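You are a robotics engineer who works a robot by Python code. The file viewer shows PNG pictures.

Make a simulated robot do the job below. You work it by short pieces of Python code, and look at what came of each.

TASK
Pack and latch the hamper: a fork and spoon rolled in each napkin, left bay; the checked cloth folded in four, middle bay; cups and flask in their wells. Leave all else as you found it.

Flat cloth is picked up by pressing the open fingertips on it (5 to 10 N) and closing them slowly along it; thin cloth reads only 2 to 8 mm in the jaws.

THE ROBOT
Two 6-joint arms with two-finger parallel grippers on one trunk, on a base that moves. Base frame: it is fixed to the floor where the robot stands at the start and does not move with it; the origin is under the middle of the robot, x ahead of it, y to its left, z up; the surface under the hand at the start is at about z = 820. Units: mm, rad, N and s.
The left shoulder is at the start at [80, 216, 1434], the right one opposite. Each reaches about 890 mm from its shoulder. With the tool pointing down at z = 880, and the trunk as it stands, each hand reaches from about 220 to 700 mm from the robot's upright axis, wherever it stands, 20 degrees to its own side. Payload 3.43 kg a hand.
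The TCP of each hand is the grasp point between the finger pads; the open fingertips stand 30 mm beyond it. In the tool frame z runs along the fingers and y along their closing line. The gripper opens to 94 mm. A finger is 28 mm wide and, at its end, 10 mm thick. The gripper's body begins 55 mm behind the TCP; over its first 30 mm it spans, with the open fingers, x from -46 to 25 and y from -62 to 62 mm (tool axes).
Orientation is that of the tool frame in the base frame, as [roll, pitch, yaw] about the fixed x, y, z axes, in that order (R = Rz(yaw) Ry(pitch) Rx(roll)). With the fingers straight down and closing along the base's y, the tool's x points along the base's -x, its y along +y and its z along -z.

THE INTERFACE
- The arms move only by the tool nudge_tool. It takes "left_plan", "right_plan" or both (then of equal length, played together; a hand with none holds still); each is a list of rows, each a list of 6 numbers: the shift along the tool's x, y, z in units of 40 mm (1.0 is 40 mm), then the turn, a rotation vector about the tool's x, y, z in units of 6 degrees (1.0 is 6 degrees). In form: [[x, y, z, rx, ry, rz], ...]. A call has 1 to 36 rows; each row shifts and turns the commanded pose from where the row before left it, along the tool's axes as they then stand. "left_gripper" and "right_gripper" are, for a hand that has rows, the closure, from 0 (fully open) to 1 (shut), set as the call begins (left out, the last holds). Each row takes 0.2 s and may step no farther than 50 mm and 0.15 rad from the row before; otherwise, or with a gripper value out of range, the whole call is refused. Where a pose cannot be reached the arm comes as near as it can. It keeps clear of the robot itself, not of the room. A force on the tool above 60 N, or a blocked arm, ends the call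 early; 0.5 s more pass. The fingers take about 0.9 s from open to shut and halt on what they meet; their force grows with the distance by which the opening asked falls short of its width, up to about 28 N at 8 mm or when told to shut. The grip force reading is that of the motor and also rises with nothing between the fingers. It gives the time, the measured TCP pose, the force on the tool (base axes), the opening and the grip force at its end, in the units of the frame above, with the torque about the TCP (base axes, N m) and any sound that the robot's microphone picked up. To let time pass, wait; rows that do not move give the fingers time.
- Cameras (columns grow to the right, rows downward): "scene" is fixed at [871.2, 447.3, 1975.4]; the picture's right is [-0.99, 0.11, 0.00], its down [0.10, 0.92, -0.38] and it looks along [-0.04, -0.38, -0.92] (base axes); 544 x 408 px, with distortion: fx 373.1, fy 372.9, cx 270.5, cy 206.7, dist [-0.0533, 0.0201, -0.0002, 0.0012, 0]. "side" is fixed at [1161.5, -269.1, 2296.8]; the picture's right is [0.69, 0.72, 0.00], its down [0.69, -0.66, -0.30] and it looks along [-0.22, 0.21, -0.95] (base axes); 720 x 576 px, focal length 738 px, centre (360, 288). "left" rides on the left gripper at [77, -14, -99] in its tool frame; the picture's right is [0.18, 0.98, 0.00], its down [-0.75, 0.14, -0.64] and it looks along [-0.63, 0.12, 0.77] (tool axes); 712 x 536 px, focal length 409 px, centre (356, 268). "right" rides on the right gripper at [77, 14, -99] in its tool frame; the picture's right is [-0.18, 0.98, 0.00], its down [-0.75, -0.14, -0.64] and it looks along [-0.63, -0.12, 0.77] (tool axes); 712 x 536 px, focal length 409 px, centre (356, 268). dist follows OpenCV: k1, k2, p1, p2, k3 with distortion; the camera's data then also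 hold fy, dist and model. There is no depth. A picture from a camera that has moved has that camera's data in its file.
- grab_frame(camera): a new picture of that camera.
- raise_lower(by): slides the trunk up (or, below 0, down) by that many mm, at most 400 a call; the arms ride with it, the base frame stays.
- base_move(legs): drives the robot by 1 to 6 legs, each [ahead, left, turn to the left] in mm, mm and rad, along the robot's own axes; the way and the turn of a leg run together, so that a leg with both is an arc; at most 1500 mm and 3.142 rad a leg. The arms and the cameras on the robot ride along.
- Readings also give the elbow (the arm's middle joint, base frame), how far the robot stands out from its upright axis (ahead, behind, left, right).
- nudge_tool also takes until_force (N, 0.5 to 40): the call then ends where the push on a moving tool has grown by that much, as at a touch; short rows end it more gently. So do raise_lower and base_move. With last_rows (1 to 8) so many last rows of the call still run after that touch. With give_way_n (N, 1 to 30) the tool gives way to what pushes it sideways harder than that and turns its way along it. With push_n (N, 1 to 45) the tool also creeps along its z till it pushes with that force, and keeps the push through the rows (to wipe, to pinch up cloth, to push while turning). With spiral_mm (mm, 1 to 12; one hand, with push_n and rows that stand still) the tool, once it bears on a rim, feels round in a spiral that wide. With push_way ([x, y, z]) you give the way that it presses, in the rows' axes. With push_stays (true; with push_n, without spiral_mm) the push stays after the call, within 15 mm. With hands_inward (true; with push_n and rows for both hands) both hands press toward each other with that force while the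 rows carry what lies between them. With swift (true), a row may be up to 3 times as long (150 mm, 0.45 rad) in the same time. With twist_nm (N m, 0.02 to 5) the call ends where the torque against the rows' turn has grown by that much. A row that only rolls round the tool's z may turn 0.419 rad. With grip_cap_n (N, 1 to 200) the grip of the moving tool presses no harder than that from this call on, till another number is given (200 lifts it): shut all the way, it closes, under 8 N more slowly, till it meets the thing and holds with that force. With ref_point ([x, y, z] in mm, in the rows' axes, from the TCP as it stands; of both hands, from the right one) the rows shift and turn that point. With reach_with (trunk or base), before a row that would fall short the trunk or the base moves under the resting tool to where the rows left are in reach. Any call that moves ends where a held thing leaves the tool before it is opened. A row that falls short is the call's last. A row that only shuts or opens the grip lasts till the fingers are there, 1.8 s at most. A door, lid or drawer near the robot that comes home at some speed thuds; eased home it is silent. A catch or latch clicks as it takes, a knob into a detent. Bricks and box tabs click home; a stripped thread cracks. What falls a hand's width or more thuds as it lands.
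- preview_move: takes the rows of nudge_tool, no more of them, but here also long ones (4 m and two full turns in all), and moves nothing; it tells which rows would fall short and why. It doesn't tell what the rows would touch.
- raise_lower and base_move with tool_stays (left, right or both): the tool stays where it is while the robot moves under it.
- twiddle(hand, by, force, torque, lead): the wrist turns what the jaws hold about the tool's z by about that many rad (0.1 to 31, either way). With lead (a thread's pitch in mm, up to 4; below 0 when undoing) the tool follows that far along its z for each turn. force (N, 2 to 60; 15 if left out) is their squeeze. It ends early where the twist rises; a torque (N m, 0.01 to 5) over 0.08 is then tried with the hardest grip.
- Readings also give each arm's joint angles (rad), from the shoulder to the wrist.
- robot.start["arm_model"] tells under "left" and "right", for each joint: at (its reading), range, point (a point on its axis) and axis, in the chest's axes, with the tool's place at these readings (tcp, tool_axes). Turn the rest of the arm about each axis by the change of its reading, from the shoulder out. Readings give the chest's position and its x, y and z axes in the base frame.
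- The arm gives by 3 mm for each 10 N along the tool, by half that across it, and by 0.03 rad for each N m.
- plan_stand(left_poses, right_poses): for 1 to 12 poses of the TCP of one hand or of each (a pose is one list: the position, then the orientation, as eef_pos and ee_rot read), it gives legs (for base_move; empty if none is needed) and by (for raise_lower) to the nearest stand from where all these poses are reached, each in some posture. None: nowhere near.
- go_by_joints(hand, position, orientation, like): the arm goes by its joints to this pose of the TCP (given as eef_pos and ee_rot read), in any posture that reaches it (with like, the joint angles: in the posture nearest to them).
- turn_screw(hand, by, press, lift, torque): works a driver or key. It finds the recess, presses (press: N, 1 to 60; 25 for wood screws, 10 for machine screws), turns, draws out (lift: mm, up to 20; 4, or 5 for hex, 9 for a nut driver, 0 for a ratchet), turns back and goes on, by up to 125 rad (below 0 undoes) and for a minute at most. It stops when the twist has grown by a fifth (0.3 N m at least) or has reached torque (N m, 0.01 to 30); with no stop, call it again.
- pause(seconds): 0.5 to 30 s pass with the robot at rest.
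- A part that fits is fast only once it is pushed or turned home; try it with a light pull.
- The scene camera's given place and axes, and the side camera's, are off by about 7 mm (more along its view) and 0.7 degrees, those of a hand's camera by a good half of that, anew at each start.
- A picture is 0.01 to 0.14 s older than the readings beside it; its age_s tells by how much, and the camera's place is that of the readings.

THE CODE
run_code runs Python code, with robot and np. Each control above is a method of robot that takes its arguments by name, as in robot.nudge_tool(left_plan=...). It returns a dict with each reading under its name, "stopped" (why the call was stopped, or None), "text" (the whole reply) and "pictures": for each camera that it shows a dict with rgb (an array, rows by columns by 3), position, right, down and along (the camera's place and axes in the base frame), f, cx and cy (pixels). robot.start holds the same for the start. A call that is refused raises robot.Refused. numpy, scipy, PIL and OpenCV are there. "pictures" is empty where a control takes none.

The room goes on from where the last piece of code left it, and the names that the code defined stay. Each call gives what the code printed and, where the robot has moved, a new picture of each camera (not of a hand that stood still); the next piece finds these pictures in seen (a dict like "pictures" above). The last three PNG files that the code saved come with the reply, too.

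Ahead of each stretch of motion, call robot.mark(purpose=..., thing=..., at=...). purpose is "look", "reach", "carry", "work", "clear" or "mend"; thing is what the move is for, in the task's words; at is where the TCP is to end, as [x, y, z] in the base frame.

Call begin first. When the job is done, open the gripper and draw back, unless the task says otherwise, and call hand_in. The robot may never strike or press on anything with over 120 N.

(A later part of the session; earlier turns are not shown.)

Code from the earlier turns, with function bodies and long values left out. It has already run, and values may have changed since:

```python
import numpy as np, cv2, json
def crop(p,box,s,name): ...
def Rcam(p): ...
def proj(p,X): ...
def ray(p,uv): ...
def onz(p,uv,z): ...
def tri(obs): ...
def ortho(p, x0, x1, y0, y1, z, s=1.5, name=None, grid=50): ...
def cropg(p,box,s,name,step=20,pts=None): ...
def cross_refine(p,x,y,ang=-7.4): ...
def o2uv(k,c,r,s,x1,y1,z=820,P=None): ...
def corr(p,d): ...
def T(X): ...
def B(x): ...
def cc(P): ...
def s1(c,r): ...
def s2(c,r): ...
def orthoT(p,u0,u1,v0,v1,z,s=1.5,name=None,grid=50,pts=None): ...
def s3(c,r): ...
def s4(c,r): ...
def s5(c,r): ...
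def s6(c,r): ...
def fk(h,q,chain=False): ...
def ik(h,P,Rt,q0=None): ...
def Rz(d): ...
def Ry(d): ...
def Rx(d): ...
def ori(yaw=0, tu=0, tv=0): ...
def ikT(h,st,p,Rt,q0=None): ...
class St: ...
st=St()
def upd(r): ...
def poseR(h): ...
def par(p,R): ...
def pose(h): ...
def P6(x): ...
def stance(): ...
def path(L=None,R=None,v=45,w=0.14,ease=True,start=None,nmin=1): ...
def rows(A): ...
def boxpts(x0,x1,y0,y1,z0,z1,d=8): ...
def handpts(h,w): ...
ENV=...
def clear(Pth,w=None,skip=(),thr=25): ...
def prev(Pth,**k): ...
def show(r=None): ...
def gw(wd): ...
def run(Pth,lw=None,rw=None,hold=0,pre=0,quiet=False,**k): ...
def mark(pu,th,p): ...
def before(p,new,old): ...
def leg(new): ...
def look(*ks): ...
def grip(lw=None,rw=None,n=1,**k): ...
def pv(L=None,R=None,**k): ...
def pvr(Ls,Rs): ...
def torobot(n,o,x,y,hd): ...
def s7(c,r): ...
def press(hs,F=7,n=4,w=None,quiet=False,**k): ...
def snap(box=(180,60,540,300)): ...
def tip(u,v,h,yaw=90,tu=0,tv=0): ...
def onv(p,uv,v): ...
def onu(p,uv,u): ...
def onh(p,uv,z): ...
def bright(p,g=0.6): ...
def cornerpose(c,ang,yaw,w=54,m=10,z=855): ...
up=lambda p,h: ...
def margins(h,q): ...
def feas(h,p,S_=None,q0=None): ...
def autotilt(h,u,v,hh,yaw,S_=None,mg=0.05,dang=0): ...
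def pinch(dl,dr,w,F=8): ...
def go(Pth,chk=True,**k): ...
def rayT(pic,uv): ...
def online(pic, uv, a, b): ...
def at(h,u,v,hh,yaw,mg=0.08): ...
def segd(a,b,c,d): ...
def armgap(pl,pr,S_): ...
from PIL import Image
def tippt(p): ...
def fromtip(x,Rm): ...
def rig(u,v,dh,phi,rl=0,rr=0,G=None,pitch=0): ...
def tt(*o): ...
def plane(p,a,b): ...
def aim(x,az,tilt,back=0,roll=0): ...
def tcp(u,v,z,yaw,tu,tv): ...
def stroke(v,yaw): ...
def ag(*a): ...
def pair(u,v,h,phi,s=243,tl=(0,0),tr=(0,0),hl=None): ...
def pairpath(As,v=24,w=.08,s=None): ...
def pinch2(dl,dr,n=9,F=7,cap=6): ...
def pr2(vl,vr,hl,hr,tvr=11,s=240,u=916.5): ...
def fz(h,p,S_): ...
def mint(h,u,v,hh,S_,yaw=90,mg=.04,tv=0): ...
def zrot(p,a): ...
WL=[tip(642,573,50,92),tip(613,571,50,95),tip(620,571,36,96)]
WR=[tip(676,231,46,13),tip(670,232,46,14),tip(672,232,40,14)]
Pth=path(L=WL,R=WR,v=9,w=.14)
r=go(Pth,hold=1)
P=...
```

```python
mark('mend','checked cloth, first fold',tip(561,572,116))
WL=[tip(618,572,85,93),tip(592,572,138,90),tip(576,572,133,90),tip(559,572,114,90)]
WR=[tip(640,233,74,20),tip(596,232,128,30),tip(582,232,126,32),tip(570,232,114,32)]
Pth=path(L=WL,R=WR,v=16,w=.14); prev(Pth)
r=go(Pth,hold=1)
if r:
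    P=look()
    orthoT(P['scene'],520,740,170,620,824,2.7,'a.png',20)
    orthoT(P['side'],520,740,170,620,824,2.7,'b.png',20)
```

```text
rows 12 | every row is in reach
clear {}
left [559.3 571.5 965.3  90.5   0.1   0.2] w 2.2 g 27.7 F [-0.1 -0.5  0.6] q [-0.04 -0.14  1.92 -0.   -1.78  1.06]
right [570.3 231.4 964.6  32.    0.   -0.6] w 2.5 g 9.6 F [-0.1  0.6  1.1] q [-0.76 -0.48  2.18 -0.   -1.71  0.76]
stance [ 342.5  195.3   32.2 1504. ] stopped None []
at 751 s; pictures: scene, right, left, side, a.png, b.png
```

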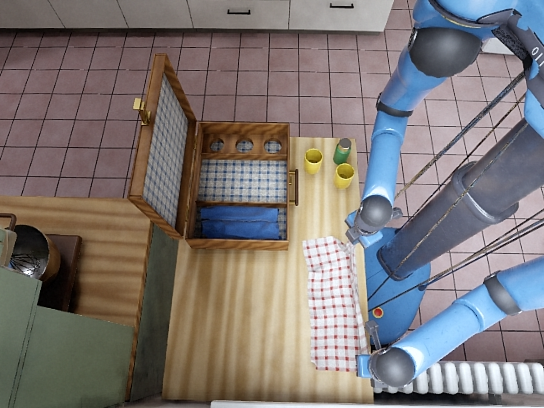

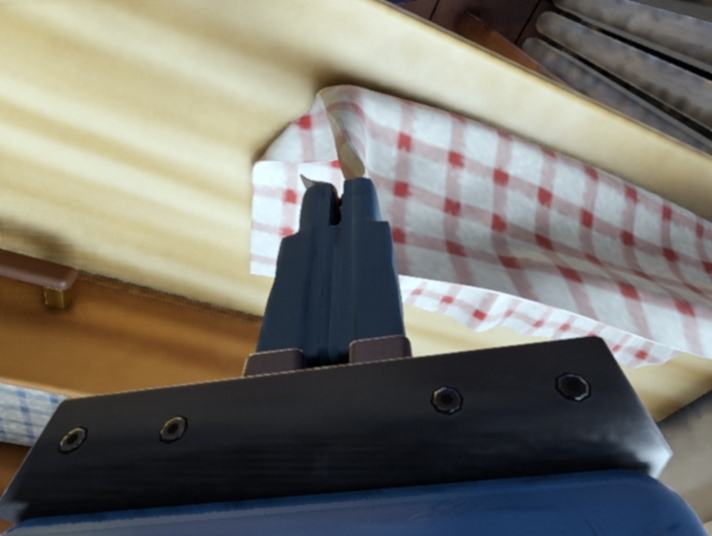

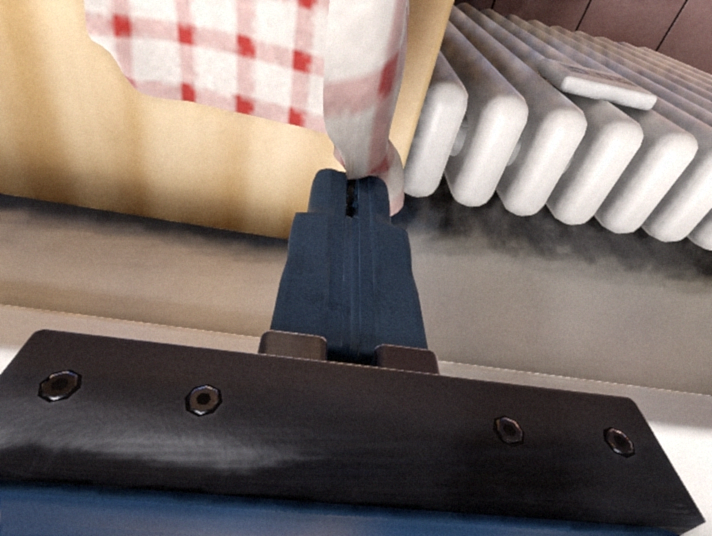

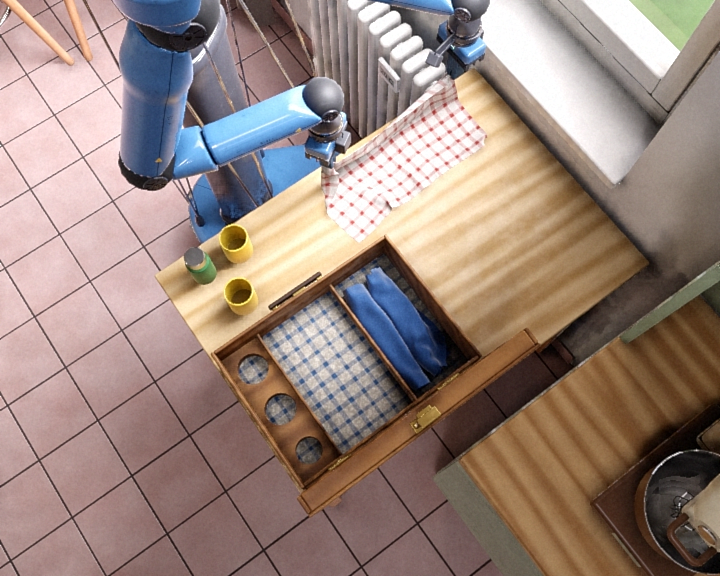

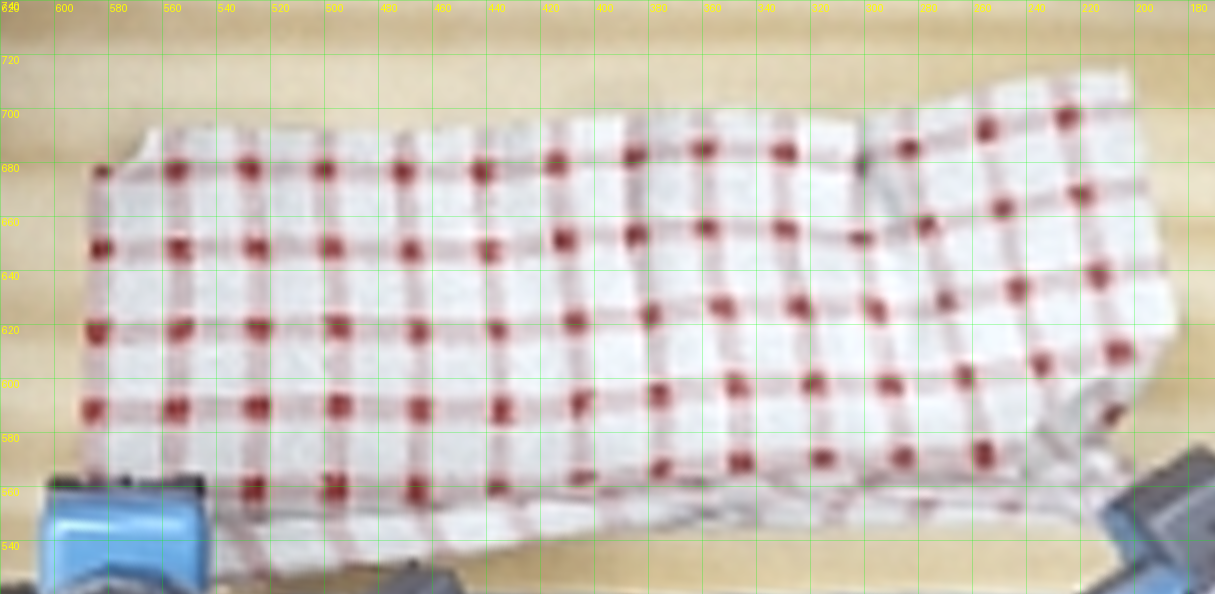

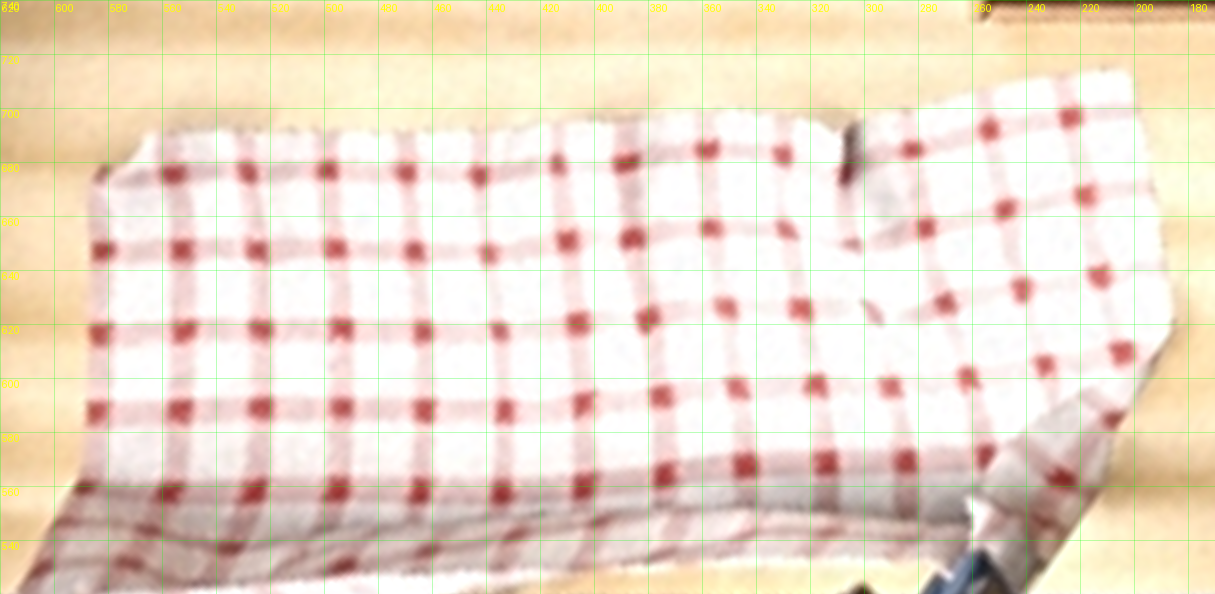

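```python
WL=[tip(575,572,128,90),tip(590,572,143,90)]; WR=[tip(592,234,140,0,3,3),tip(614,238,166,-42,6,6)]
Pth=path(L=WL,R=WR,v=16,w=.14); prev(Pth)
r=go(Pth,hold=2)
if r:
    P=look()
    cropg(P['side'],(290,120,430,260),7,'a.png',10)
    orthoT(P['scene'],520,740,150,620,824,2.5,'b.png',20)
```

```text
rows 11 | every row is in reach
clear {}
left [590.4 571.  994.3  89.9   0.2  -0.1] w 2.2 g 27.6 F [-0.  -7.7 -0.6] q [-0.09 -0.06  1.93  0.   -1.87  1.1 ]
right [ 610.7  236.8 1017.2  -41.8    5.7    6.9] w 2.9 g 10.1 F [-2.8  7.4 -0.4] q [-0.62 -0.51  2.36 -0.04 -1.7   1.89]
stance [ 342.6  195.5   32.2 1504. ] stopped None []
at 754 s; pictures: scene, right, left, side, a.png, b.png
```

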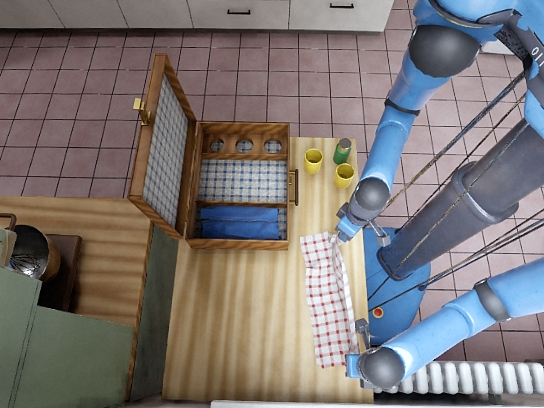

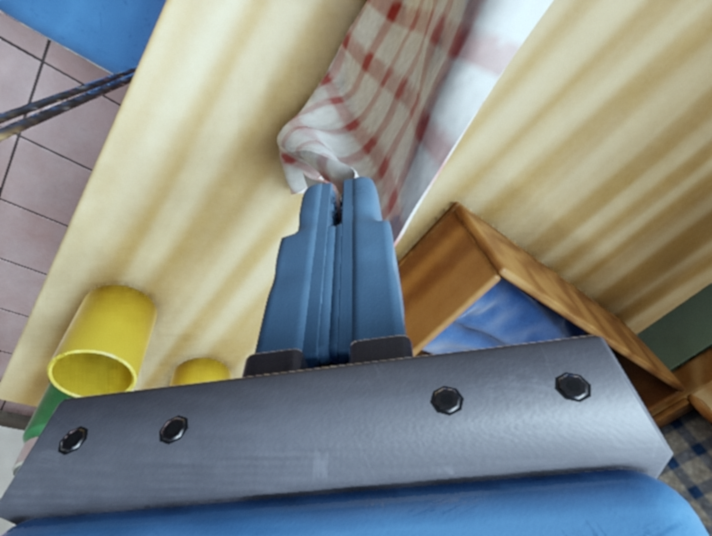

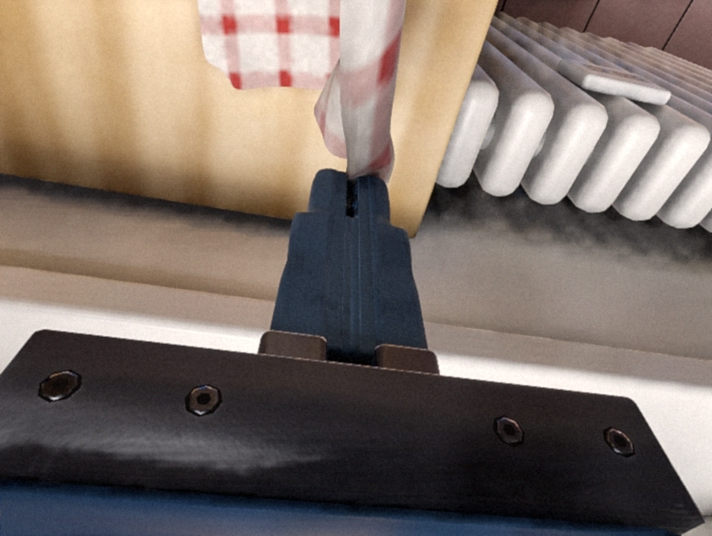

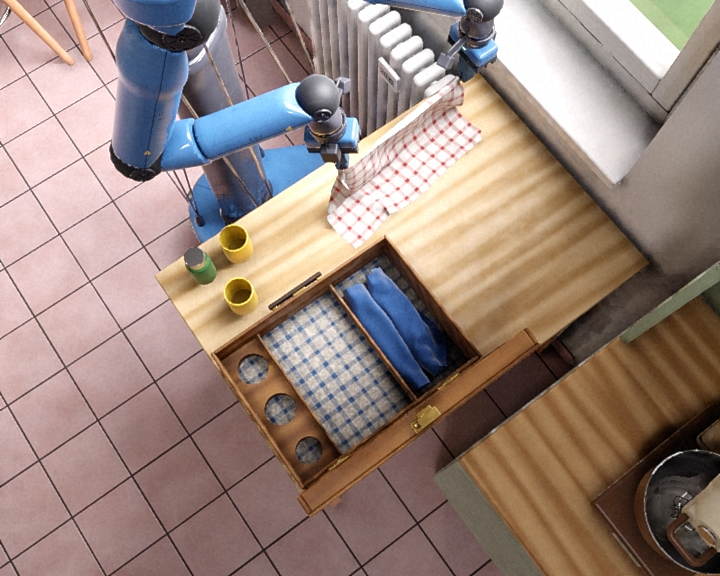

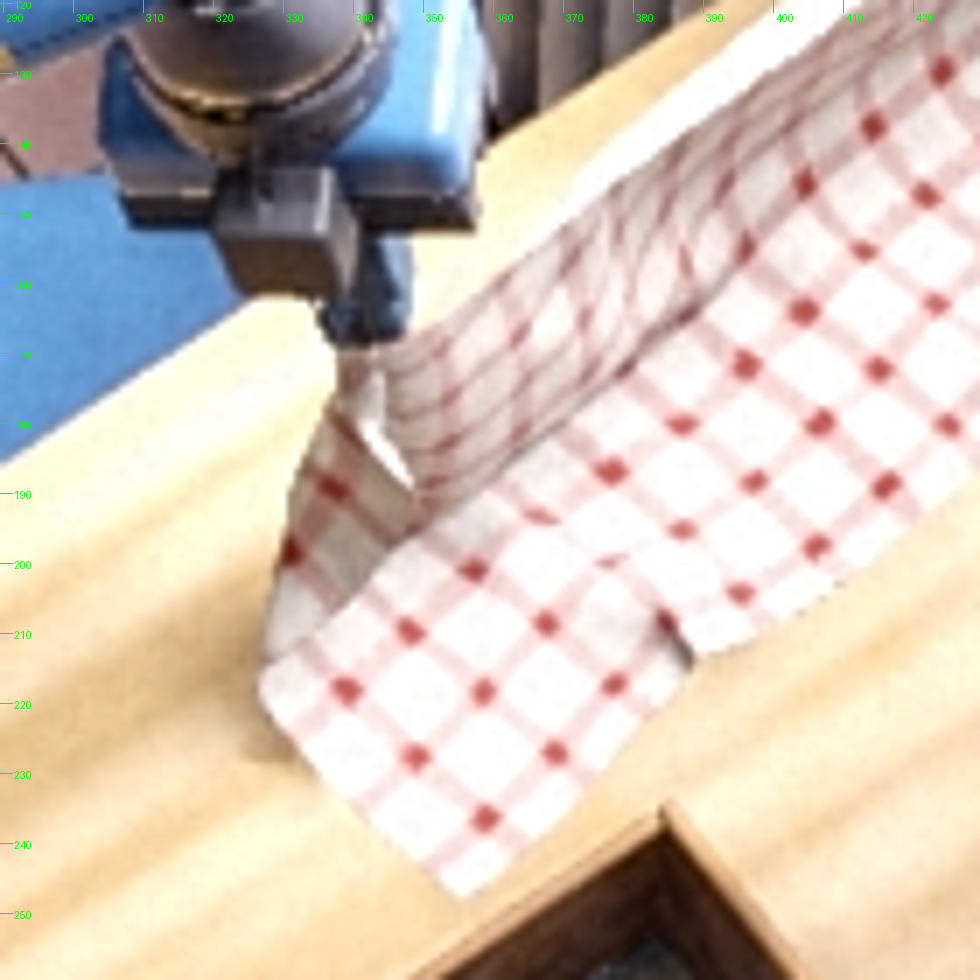

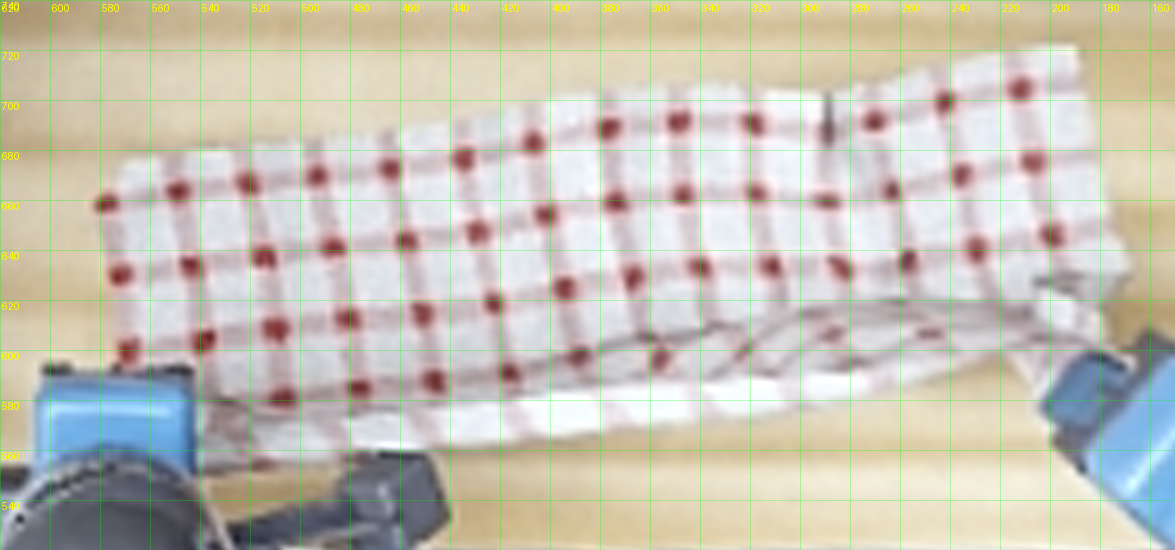

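```python
import inspect, linecache
show()
print(stance())
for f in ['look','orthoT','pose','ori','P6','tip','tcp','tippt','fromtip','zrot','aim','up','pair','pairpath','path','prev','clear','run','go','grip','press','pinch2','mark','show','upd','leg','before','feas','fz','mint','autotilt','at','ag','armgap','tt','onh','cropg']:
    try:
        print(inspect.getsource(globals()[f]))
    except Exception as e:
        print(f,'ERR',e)
```

```text
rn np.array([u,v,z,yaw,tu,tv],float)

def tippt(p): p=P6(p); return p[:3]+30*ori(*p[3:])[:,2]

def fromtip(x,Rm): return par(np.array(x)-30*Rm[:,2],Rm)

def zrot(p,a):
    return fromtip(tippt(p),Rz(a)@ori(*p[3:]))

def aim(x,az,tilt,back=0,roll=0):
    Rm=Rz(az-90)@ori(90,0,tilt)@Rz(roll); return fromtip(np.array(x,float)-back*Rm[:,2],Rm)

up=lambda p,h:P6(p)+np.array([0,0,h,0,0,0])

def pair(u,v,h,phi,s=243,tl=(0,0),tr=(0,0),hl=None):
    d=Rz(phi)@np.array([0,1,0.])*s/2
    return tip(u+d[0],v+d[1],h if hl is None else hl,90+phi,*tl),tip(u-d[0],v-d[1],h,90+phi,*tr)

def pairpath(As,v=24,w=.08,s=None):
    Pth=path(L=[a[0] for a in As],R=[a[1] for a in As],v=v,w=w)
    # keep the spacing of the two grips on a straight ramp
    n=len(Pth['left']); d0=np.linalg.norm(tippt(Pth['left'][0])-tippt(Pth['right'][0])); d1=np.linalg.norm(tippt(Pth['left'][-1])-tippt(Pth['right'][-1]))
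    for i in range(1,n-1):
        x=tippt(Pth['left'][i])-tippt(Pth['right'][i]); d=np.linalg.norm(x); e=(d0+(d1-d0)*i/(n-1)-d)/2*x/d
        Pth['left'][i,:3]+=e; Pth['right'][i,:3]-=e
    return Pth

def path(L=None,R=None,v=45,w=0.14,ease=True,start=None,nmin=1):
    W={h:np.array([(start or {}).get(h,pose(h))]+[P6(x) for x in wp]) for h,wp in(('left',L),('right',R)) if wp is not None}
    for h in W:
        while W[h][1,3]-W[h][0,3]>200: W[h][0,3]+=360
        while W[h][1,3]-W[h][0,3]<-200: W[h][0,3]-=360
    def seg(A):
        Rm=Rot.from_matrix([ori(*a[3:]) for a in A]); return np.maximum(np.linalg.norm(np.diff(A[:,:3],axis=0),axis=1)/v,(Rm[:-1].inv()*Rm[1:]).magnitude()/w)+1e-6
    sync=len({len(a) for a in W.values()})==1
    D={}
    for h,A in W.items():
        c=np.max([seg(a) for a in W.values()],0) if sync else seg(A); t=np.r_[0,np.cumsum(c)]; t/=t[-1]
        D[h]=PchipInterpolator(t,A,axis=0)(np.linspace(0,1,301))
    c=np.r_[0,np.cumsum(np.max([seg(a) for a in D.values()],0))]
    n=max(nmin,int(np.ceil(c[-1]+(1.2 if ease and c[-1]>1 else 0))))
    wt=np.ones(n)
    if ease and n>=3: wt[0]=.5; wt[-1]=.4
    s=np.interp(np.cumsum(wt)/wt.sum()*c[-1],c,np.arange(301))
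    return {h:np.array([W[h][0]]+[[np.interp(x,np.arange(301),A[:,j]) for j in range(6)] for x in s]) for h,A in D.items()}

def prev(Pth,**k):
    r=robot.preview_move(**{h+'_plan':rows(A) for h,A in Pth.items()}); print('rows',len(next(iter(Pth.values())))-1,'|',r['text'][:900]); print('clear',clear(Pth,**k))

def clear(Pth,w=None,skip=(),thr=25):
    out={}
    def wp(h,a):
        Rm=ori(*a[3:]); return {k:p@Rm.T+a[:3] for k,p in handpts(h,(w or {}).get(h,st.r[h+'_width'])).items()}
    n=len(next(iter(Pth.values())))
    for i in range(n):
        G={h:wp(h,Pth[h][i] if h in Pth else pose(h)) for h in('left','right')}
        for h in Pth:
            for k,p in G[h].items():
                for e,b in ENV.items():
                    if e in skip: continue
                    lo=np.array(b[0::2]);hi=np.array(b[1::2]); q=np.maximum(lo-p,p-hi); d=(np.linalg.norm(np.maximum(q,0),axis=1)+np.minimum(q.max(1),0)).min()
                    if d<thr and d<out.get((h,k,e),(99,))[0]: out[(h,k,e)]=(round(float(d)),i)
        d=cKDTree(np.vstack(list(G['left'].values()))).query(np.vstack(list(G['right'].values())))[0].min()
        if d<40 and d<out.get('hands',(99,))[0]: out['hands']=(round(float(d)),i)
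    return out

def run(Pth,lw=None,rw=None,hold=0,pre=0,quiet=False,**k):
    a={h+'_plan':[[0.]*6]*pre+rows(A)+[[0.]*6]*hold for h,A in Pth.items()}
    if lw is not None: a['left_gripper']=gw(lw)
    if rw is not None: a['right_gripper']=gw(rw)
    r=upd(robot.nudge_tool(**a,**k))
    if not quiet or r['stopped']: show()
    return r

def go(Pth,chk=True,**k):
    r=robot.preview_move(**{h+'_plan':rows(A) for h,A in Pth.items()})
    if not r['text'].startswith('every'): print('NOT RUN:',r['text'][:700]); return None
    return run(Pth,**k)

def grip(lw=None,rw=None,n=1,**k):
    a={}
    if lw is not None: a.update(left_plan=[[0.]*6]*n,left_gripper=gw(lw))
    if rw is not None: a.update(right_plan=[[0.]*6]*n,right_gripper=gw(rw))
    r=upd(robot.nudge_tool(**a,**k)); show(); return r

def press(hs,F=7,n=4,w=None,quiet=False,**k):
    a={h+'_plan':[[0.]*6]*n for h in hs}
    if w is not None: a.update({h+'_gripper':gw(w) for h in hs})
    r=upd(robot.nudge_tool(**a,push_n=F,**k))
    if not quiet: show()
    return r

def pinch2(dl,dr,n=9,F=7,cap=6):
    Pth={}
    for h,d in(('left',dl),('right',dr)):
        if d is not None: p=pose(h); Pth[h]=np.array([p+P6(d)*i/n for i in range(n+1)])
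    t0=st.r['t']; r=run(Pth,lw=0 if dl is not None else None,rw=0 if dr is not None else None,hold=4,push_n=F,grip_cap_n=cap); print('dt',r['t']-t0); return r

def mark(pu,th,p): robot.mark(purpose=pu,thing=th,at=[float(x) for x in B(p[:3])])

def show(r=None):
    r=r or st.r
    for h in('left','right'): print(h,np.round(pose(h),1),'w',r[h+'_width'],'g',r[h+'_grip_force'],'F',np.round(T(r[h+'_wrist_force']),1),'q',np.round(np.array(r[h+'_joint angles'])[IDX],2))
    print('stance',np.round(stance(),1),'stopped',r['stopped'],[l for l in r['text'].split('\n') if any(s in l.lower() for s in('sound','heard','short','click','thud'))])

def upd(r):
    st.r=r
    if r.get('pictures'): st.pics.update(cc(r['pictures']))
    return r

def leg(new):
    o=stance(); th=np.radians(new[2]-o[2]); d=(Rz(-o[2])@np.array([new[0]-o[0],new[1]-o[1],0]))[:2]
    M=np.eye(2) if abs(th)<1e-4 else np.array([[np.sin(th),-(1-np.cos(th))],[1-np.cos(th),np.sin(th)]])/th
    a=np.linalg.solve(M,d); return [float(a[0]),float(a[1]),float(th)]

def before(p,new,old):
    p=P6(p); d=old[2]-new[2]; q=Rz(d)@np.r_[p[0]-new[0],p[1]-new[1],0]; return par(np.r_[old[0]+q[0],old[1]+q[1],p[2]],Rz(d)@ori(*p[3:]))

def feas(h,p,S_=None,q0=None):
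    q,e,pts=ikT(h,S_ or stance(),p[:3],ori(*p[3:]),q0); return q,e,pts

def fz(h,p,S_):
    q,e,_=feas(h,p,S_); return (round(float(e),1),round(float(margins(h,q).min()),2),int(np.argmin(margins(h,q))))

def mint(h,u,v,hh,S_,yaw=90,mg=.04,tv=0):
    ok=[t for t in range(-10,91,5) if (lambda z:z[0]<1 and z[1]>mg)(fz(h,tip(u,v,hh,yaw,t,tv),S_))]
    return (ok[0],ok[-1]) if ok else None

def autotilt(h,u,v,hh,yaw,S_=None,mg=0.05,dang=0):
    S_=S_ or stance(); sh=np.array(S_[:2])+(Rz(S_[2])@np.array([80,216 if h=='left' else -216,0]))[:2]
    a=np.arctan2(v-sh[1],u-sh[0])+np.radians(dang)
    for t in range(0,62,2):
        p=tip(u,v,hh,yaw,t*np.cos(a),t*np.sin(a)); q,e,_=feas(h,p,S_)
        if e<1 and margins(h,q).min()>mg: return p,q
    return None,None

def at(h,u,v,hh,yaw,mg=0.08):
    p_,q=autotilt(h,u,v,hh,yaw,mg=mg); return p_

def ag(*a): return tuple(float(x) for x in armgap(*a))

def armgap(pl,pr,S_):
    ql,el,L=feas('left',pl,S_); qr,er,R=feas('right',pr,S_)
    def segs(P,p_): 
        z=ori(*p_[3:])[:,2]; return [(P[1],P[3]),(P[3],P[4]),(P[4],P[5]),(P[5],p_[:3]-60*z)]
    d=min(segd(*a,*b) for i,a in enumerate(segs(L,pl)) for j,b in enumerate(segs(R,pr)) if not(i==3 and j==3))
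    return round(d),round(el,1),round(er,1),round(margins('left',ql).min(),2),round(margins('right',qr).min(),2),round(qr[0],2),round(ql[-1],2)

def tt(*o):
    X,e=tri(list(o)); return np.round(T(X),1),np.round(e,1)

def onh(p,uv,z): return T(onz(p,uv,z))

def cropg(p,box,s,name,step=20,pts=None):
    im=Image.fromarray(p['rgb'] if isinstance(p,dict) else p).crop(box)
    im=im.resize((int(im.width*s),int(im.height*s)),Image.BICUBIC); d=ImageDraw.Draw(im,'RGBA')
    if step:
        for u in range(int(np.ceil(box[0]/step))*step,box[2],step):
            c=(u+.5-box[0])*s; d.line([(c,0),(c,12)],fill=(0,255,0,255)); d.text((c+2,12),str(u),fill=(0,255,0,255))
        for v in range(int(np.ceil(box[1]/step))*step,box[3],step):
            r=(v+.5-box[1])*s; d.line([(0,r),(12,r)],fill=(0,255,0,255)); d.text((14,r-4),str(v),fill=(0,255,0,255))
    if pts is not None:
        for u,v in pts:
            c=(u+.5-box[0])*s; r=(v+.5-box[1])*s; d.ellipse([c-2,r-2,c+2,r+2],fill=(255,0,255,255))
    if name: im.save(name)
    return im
at 754 s; pictures: none, as the robot has not moved
```

```python
show()
print(ENV)
look('scene','side','left','right')
Image.fromarray(st.pics['side']['rgb']).save('a.png')
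Image.fromarray(st.pics['scene']['rgb']).resize((1088,816),Image.BICUBIC).save('b.png')
Image.fromarray(np.hstack([st.pics['left']['rgb'],st.pics['right']['rgb']])).save('c.png')
```

```text
left [590.4 571.  994.3  89.9   0.2  -0.1] w 2.2 g 27.6 F [-0.  -7.7 -0.6] q [-0.09 -0.06  1.93  0.   -1.87  1.1 ]
right [ 610.7  236.8 1017.2  -41.8    5.7    6.9] w 2.9 g 10.1 F [-2.8  7.4 -0.4] q [-0.62 -0.51  2.36 -0.04 -1.7   1.89]
stance [ 342.6  195.5   32.2 1504. ] stopped None []
{'sill': (-500, 956, 661, 900, 905, 949), 'wall': (-500, 1500, 695, 900, 0, 949), 'wall2': (950, 1500, 690, 900, 0, 2000), 'table': (517, 1114, -190, 674, 790, 820.5), 'hamL': (760, 1072, 227, 236, 820, 921), 'hamR': (760, 1072, -182, -173, 820, 921), 'hamN': (759, 766.5, -182, 236, 820, 921), 'hamF': (1061, 1070, -182, 236, 820, 921), 'lid': (1076, 1135, -182, 236, 921, 1235), 'divL': (760, 1072, 87, 93, 820, 870), 'divR': (760, 1072, -89, -83, 820, 870), 'cupA': (650, 711, -101, -39, 820, 897), 'cupB': (547, 608, -46, 15, 820, 897), 'flask': (558, 610, -131, -79, 820, 924), 'radiator': (-500, 600, 548, 680, 100, 810), 'handle': (726, 760, -36, 92, 851, 869), 'catch': (750, 760, 8, 46, 885, 905)}
at 754 s; pictures: a.png, b.png, c.png
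```

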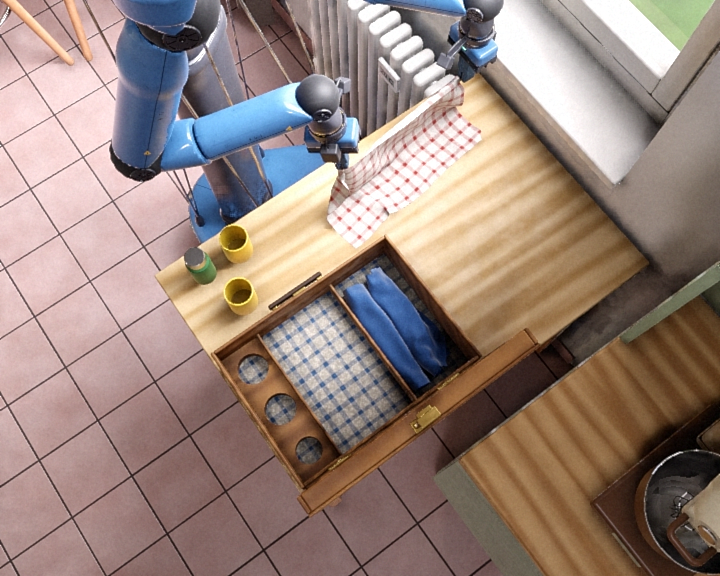

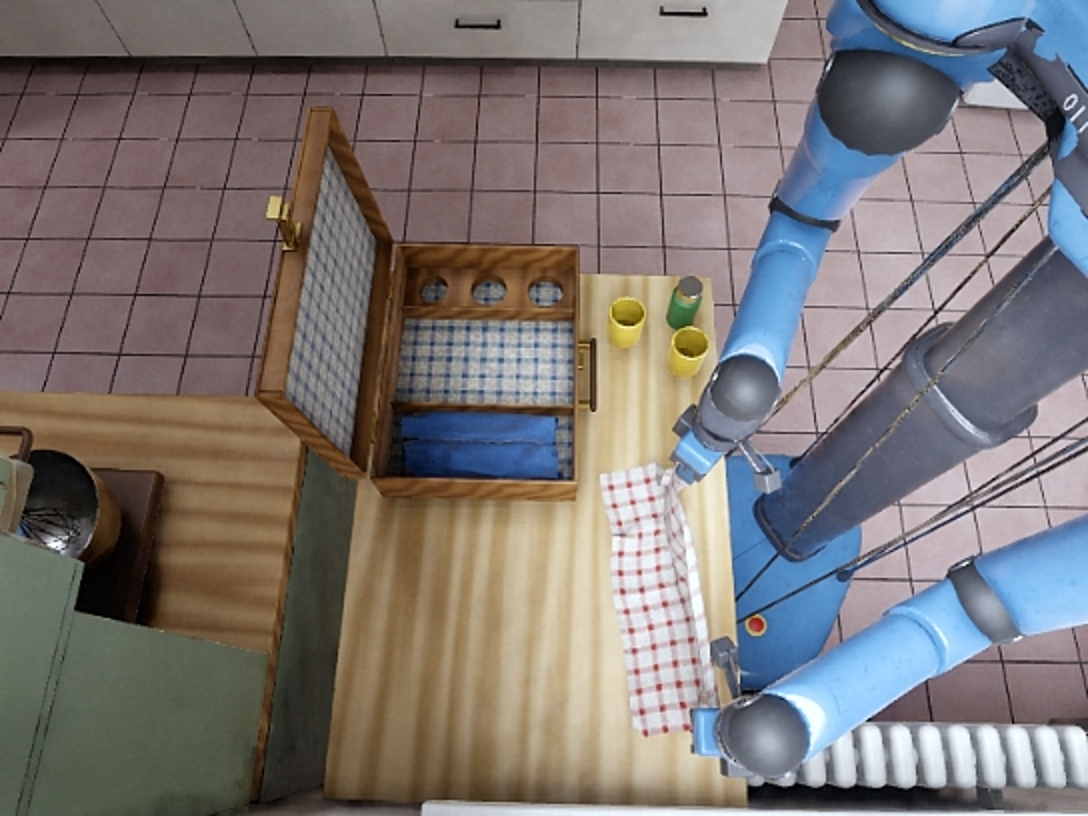

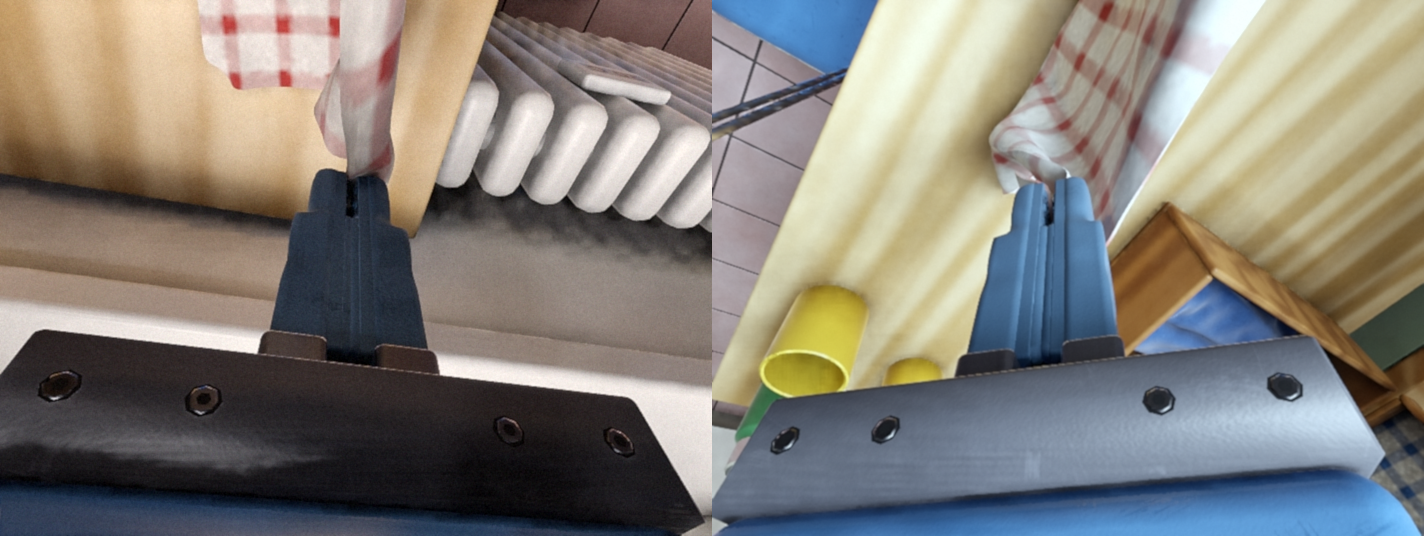

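```python
cropg(st.pics['side'],(300,50,520,270),5,'a.png')
orthoT(st.pics['scene'],500,800,130,680,822,2.2,'b.png')
orthoT(st.pics['side'],500,800,130,680,822,2.2,'c.png')
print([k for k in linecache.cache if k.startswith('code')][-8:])
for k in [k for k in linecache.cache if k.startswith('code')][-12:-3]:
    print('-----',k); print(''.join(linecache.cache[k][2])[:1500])
```

```text
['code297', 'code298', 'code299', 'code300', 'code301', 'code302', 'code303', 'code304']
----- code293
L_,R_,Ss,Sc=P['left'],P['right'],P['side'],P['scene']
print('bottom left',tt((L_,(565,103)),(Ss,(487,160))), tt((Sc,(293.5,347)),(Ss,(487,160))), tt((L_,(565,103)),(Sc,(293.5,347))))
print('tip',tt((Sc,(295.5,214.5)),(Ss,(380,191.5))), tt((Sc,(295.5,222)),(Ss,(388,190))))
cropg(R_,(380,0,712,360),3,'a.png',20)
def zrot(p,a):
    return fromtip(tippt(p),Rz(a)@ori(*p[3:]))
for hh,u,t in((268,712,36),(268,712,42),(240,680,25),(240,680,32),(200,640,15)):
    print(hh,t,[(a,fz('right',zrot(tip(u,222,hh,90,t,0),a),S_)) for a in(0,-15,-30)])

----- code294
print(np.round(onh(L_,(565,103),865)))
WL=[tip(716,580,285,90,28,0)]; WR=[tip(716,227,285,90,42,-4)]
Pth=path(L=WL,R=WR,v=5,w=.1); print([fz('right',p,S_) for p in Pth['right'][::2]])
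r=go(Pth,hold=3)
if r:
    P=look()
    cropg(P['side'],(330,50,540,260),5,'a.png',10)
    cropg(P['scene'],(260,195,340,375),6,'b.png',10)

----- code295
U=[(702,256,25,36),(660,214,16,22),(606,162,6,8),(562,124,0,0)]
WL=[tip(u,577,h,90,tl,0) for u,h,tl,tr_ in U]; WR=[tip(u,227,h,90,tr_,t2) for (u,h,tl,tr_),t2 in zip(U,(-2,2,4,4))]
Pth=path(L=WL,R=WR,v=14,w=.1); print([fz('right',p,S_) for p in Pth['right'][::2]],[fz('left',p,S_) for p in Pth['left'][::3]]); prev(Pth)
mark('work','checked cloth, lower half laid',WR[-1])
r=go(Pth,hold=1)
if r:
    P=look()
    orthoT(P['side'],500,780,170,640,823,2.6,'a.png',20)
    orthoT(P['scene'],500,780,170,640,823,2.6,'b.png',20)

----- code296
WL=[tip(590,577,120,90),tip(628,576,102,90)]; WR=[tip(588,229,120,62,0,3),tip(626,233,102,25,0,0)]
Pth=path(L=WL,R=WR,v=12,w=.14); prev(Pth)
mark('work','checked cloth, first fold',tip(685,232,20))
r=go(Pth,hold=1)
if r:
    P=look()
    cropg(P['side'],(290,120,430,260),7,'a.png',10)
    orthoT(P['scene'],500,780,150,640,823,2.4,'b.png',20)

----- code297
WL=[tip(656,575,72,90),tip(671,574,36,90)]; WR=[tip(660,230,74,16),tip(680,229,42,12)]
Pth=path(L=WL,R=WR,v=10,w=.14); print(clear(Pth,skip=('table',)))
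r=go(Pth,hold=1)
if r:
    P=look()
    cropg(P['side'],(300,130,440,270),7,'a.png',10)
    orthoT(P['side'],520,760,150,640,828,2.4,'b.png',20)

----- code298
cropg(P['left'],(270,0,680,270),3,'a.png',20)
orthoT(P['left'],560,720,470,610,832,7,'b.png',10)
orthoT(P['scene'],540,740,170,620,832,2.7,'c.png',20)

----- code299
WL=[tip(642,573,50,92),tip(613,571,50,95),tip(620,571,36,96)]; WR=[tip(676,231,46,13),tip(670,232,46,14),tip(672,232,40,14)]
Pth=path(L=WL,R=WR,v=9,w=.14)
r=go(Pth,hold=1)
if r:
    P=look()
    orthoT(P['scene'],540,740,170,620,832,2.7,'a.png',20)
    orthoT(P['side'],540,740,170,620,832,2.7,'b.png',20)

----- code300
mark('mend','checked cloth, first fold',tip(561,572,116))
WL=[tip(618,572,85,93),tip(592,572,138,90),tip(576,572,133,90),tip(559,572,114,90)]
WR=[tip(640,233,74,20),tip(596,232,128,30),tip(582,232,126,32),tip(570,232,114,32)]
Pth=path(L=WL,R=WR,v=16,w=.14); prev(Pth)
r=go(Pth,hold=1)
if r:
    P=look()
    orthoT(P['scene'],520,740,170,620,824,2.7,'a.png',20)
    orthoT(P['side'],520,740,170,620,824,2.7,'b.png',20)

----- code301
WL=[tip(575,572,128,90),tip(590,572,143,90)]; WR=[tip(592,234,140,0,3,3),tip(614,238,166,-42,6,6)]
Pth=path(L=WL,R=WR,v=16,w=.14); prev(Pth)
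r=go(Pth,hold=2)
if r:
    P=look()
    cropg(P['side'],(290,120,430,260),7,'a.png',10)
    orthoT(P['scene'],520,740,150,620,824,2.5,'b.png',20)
at 754 s; pictures: a.png, b.png, c.png
```

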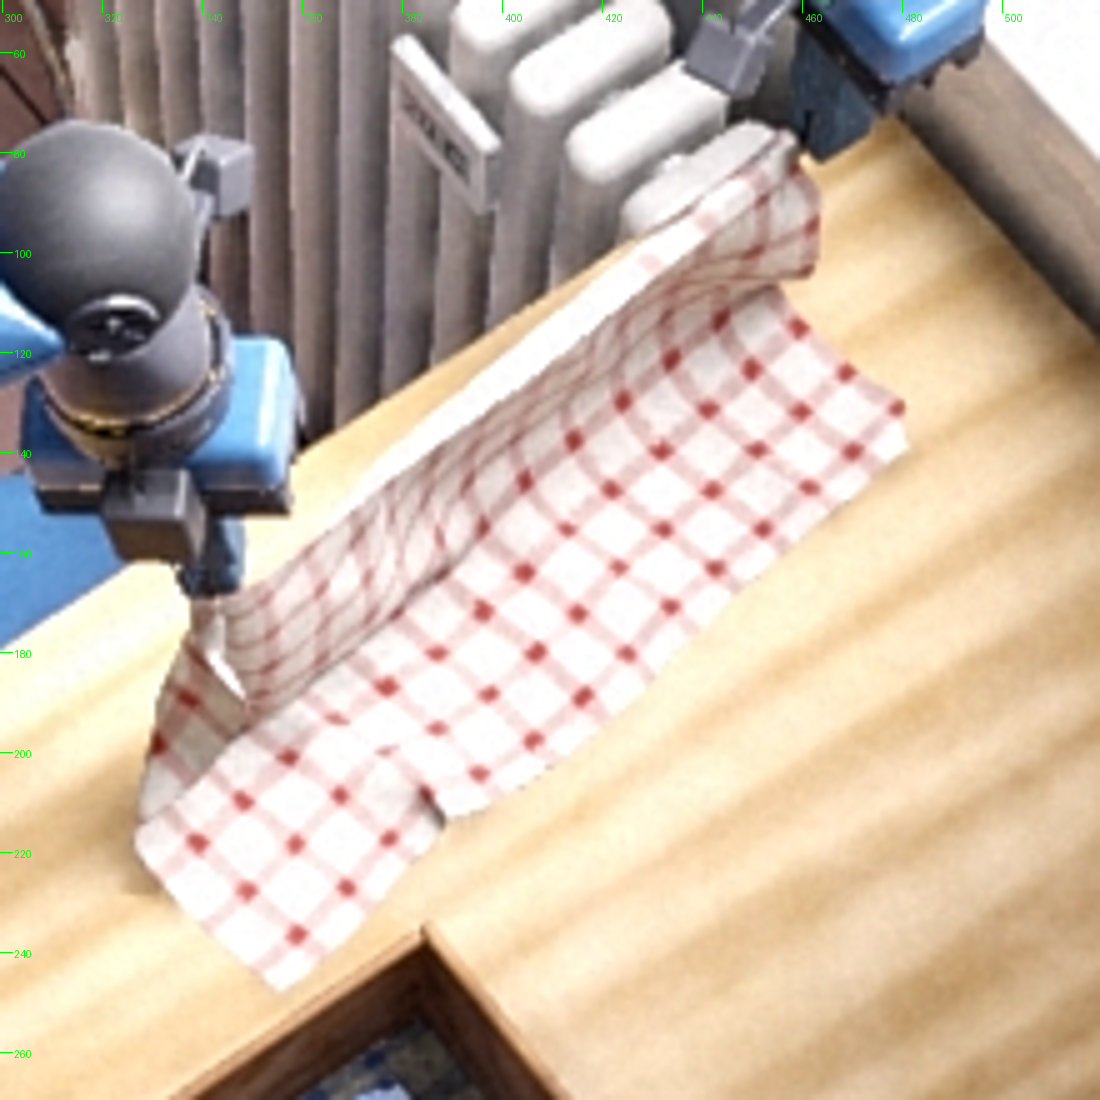

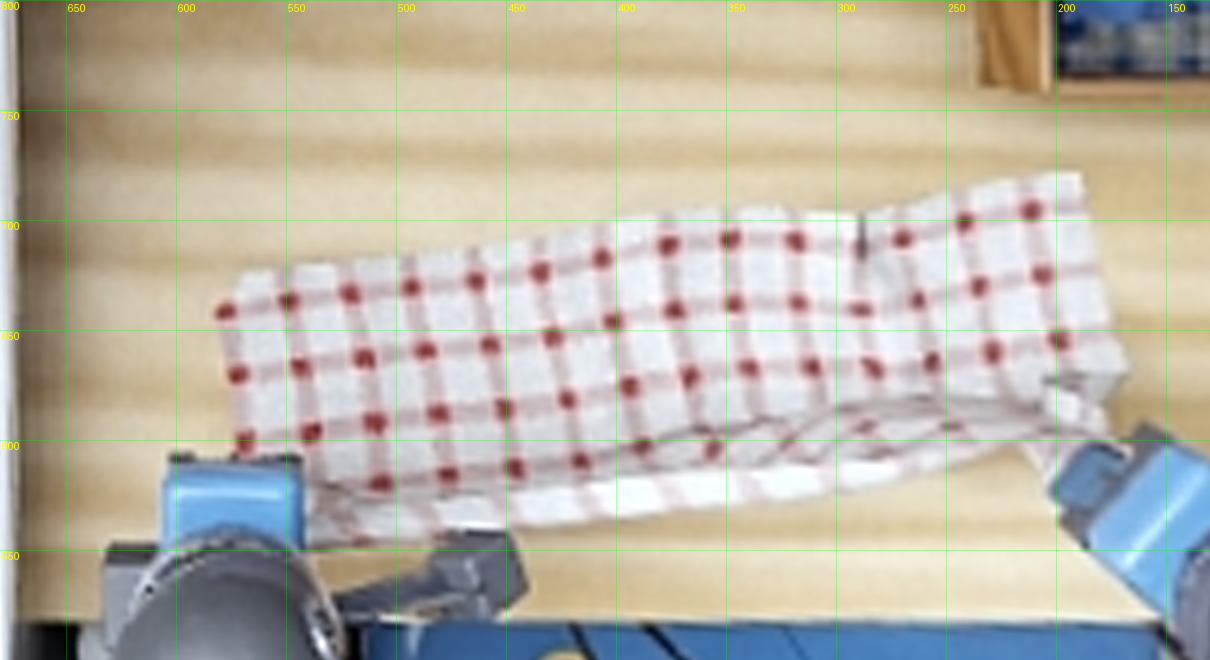

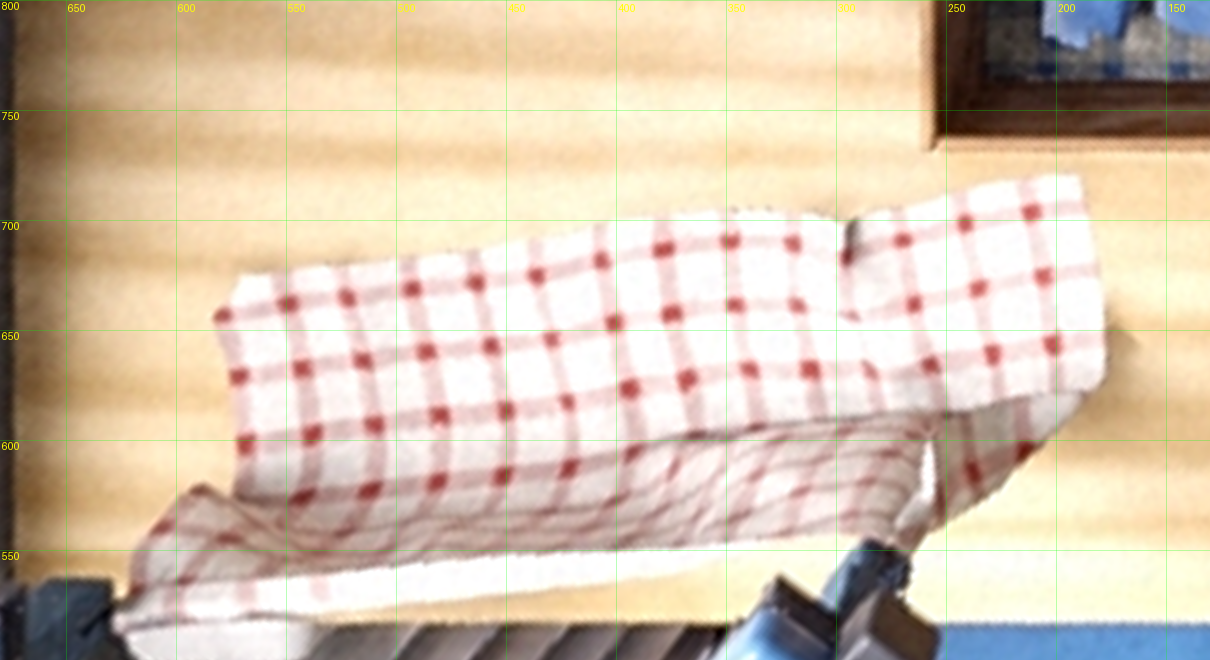

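```python
S_=stance()
WL=[tip(567,562,130,93),tip(544,552,113,97)]; WR=[tip(598,229,141,-12,3,3),tip(582,217,114,18,0,0)]
Pth=path(L=WL,R=WR,v=16,w=.14); prev(Pth)
print([round(float(np.linalg.norm(tippt(a)-tippt(b)))) for a,b in zip(Pth['left'],Pth['right'])])
print([ag(a,b,S_)[0] for a,b in zip(Pth['left'],Pth['right'])][::2])
mark('work','checked cloth, first fold',WR[-1])
r=go(Pth,hold=1)
if r:
    P=look()
    cropg(P['side'],(300,50,520,270),5,'a.png')
    orthoT(P['scene'],500,760,130,640,823,2.4,'b.png',20)
    Image.fromarray(np.hstack([P['left']['rgb'],P['right']['rgb']])).save('c.png')
```

```text
rows 9 | every row is in reach
clear {}
[332, 333, 333, 334, 334, 335, 336, 336, 337, 337]
[315.0, 315.0, 314.0, 314.0, 314.0]
left [543.  552.9 963.8  96.8  -0.    0.3] w 2.2 g 28.3 F [ 0.3 -1.8 -0.3] q [-0.07 -0.21  1.98 -0.   -1.77  1.2 ]
right [581.7 215.  964.4  17.8   0.2  -0.7] w 2.5 g 9.6 F [-1.6  2.4  1.3] q [-0.68 -0.52  2.2  -0.01 -1.69  0.92]
stance [ 342.4  195.2   32.2 1504. ] stopped None []
at 757 s; pictures: scene, right, left, side, a.png, b.png, c.png
```

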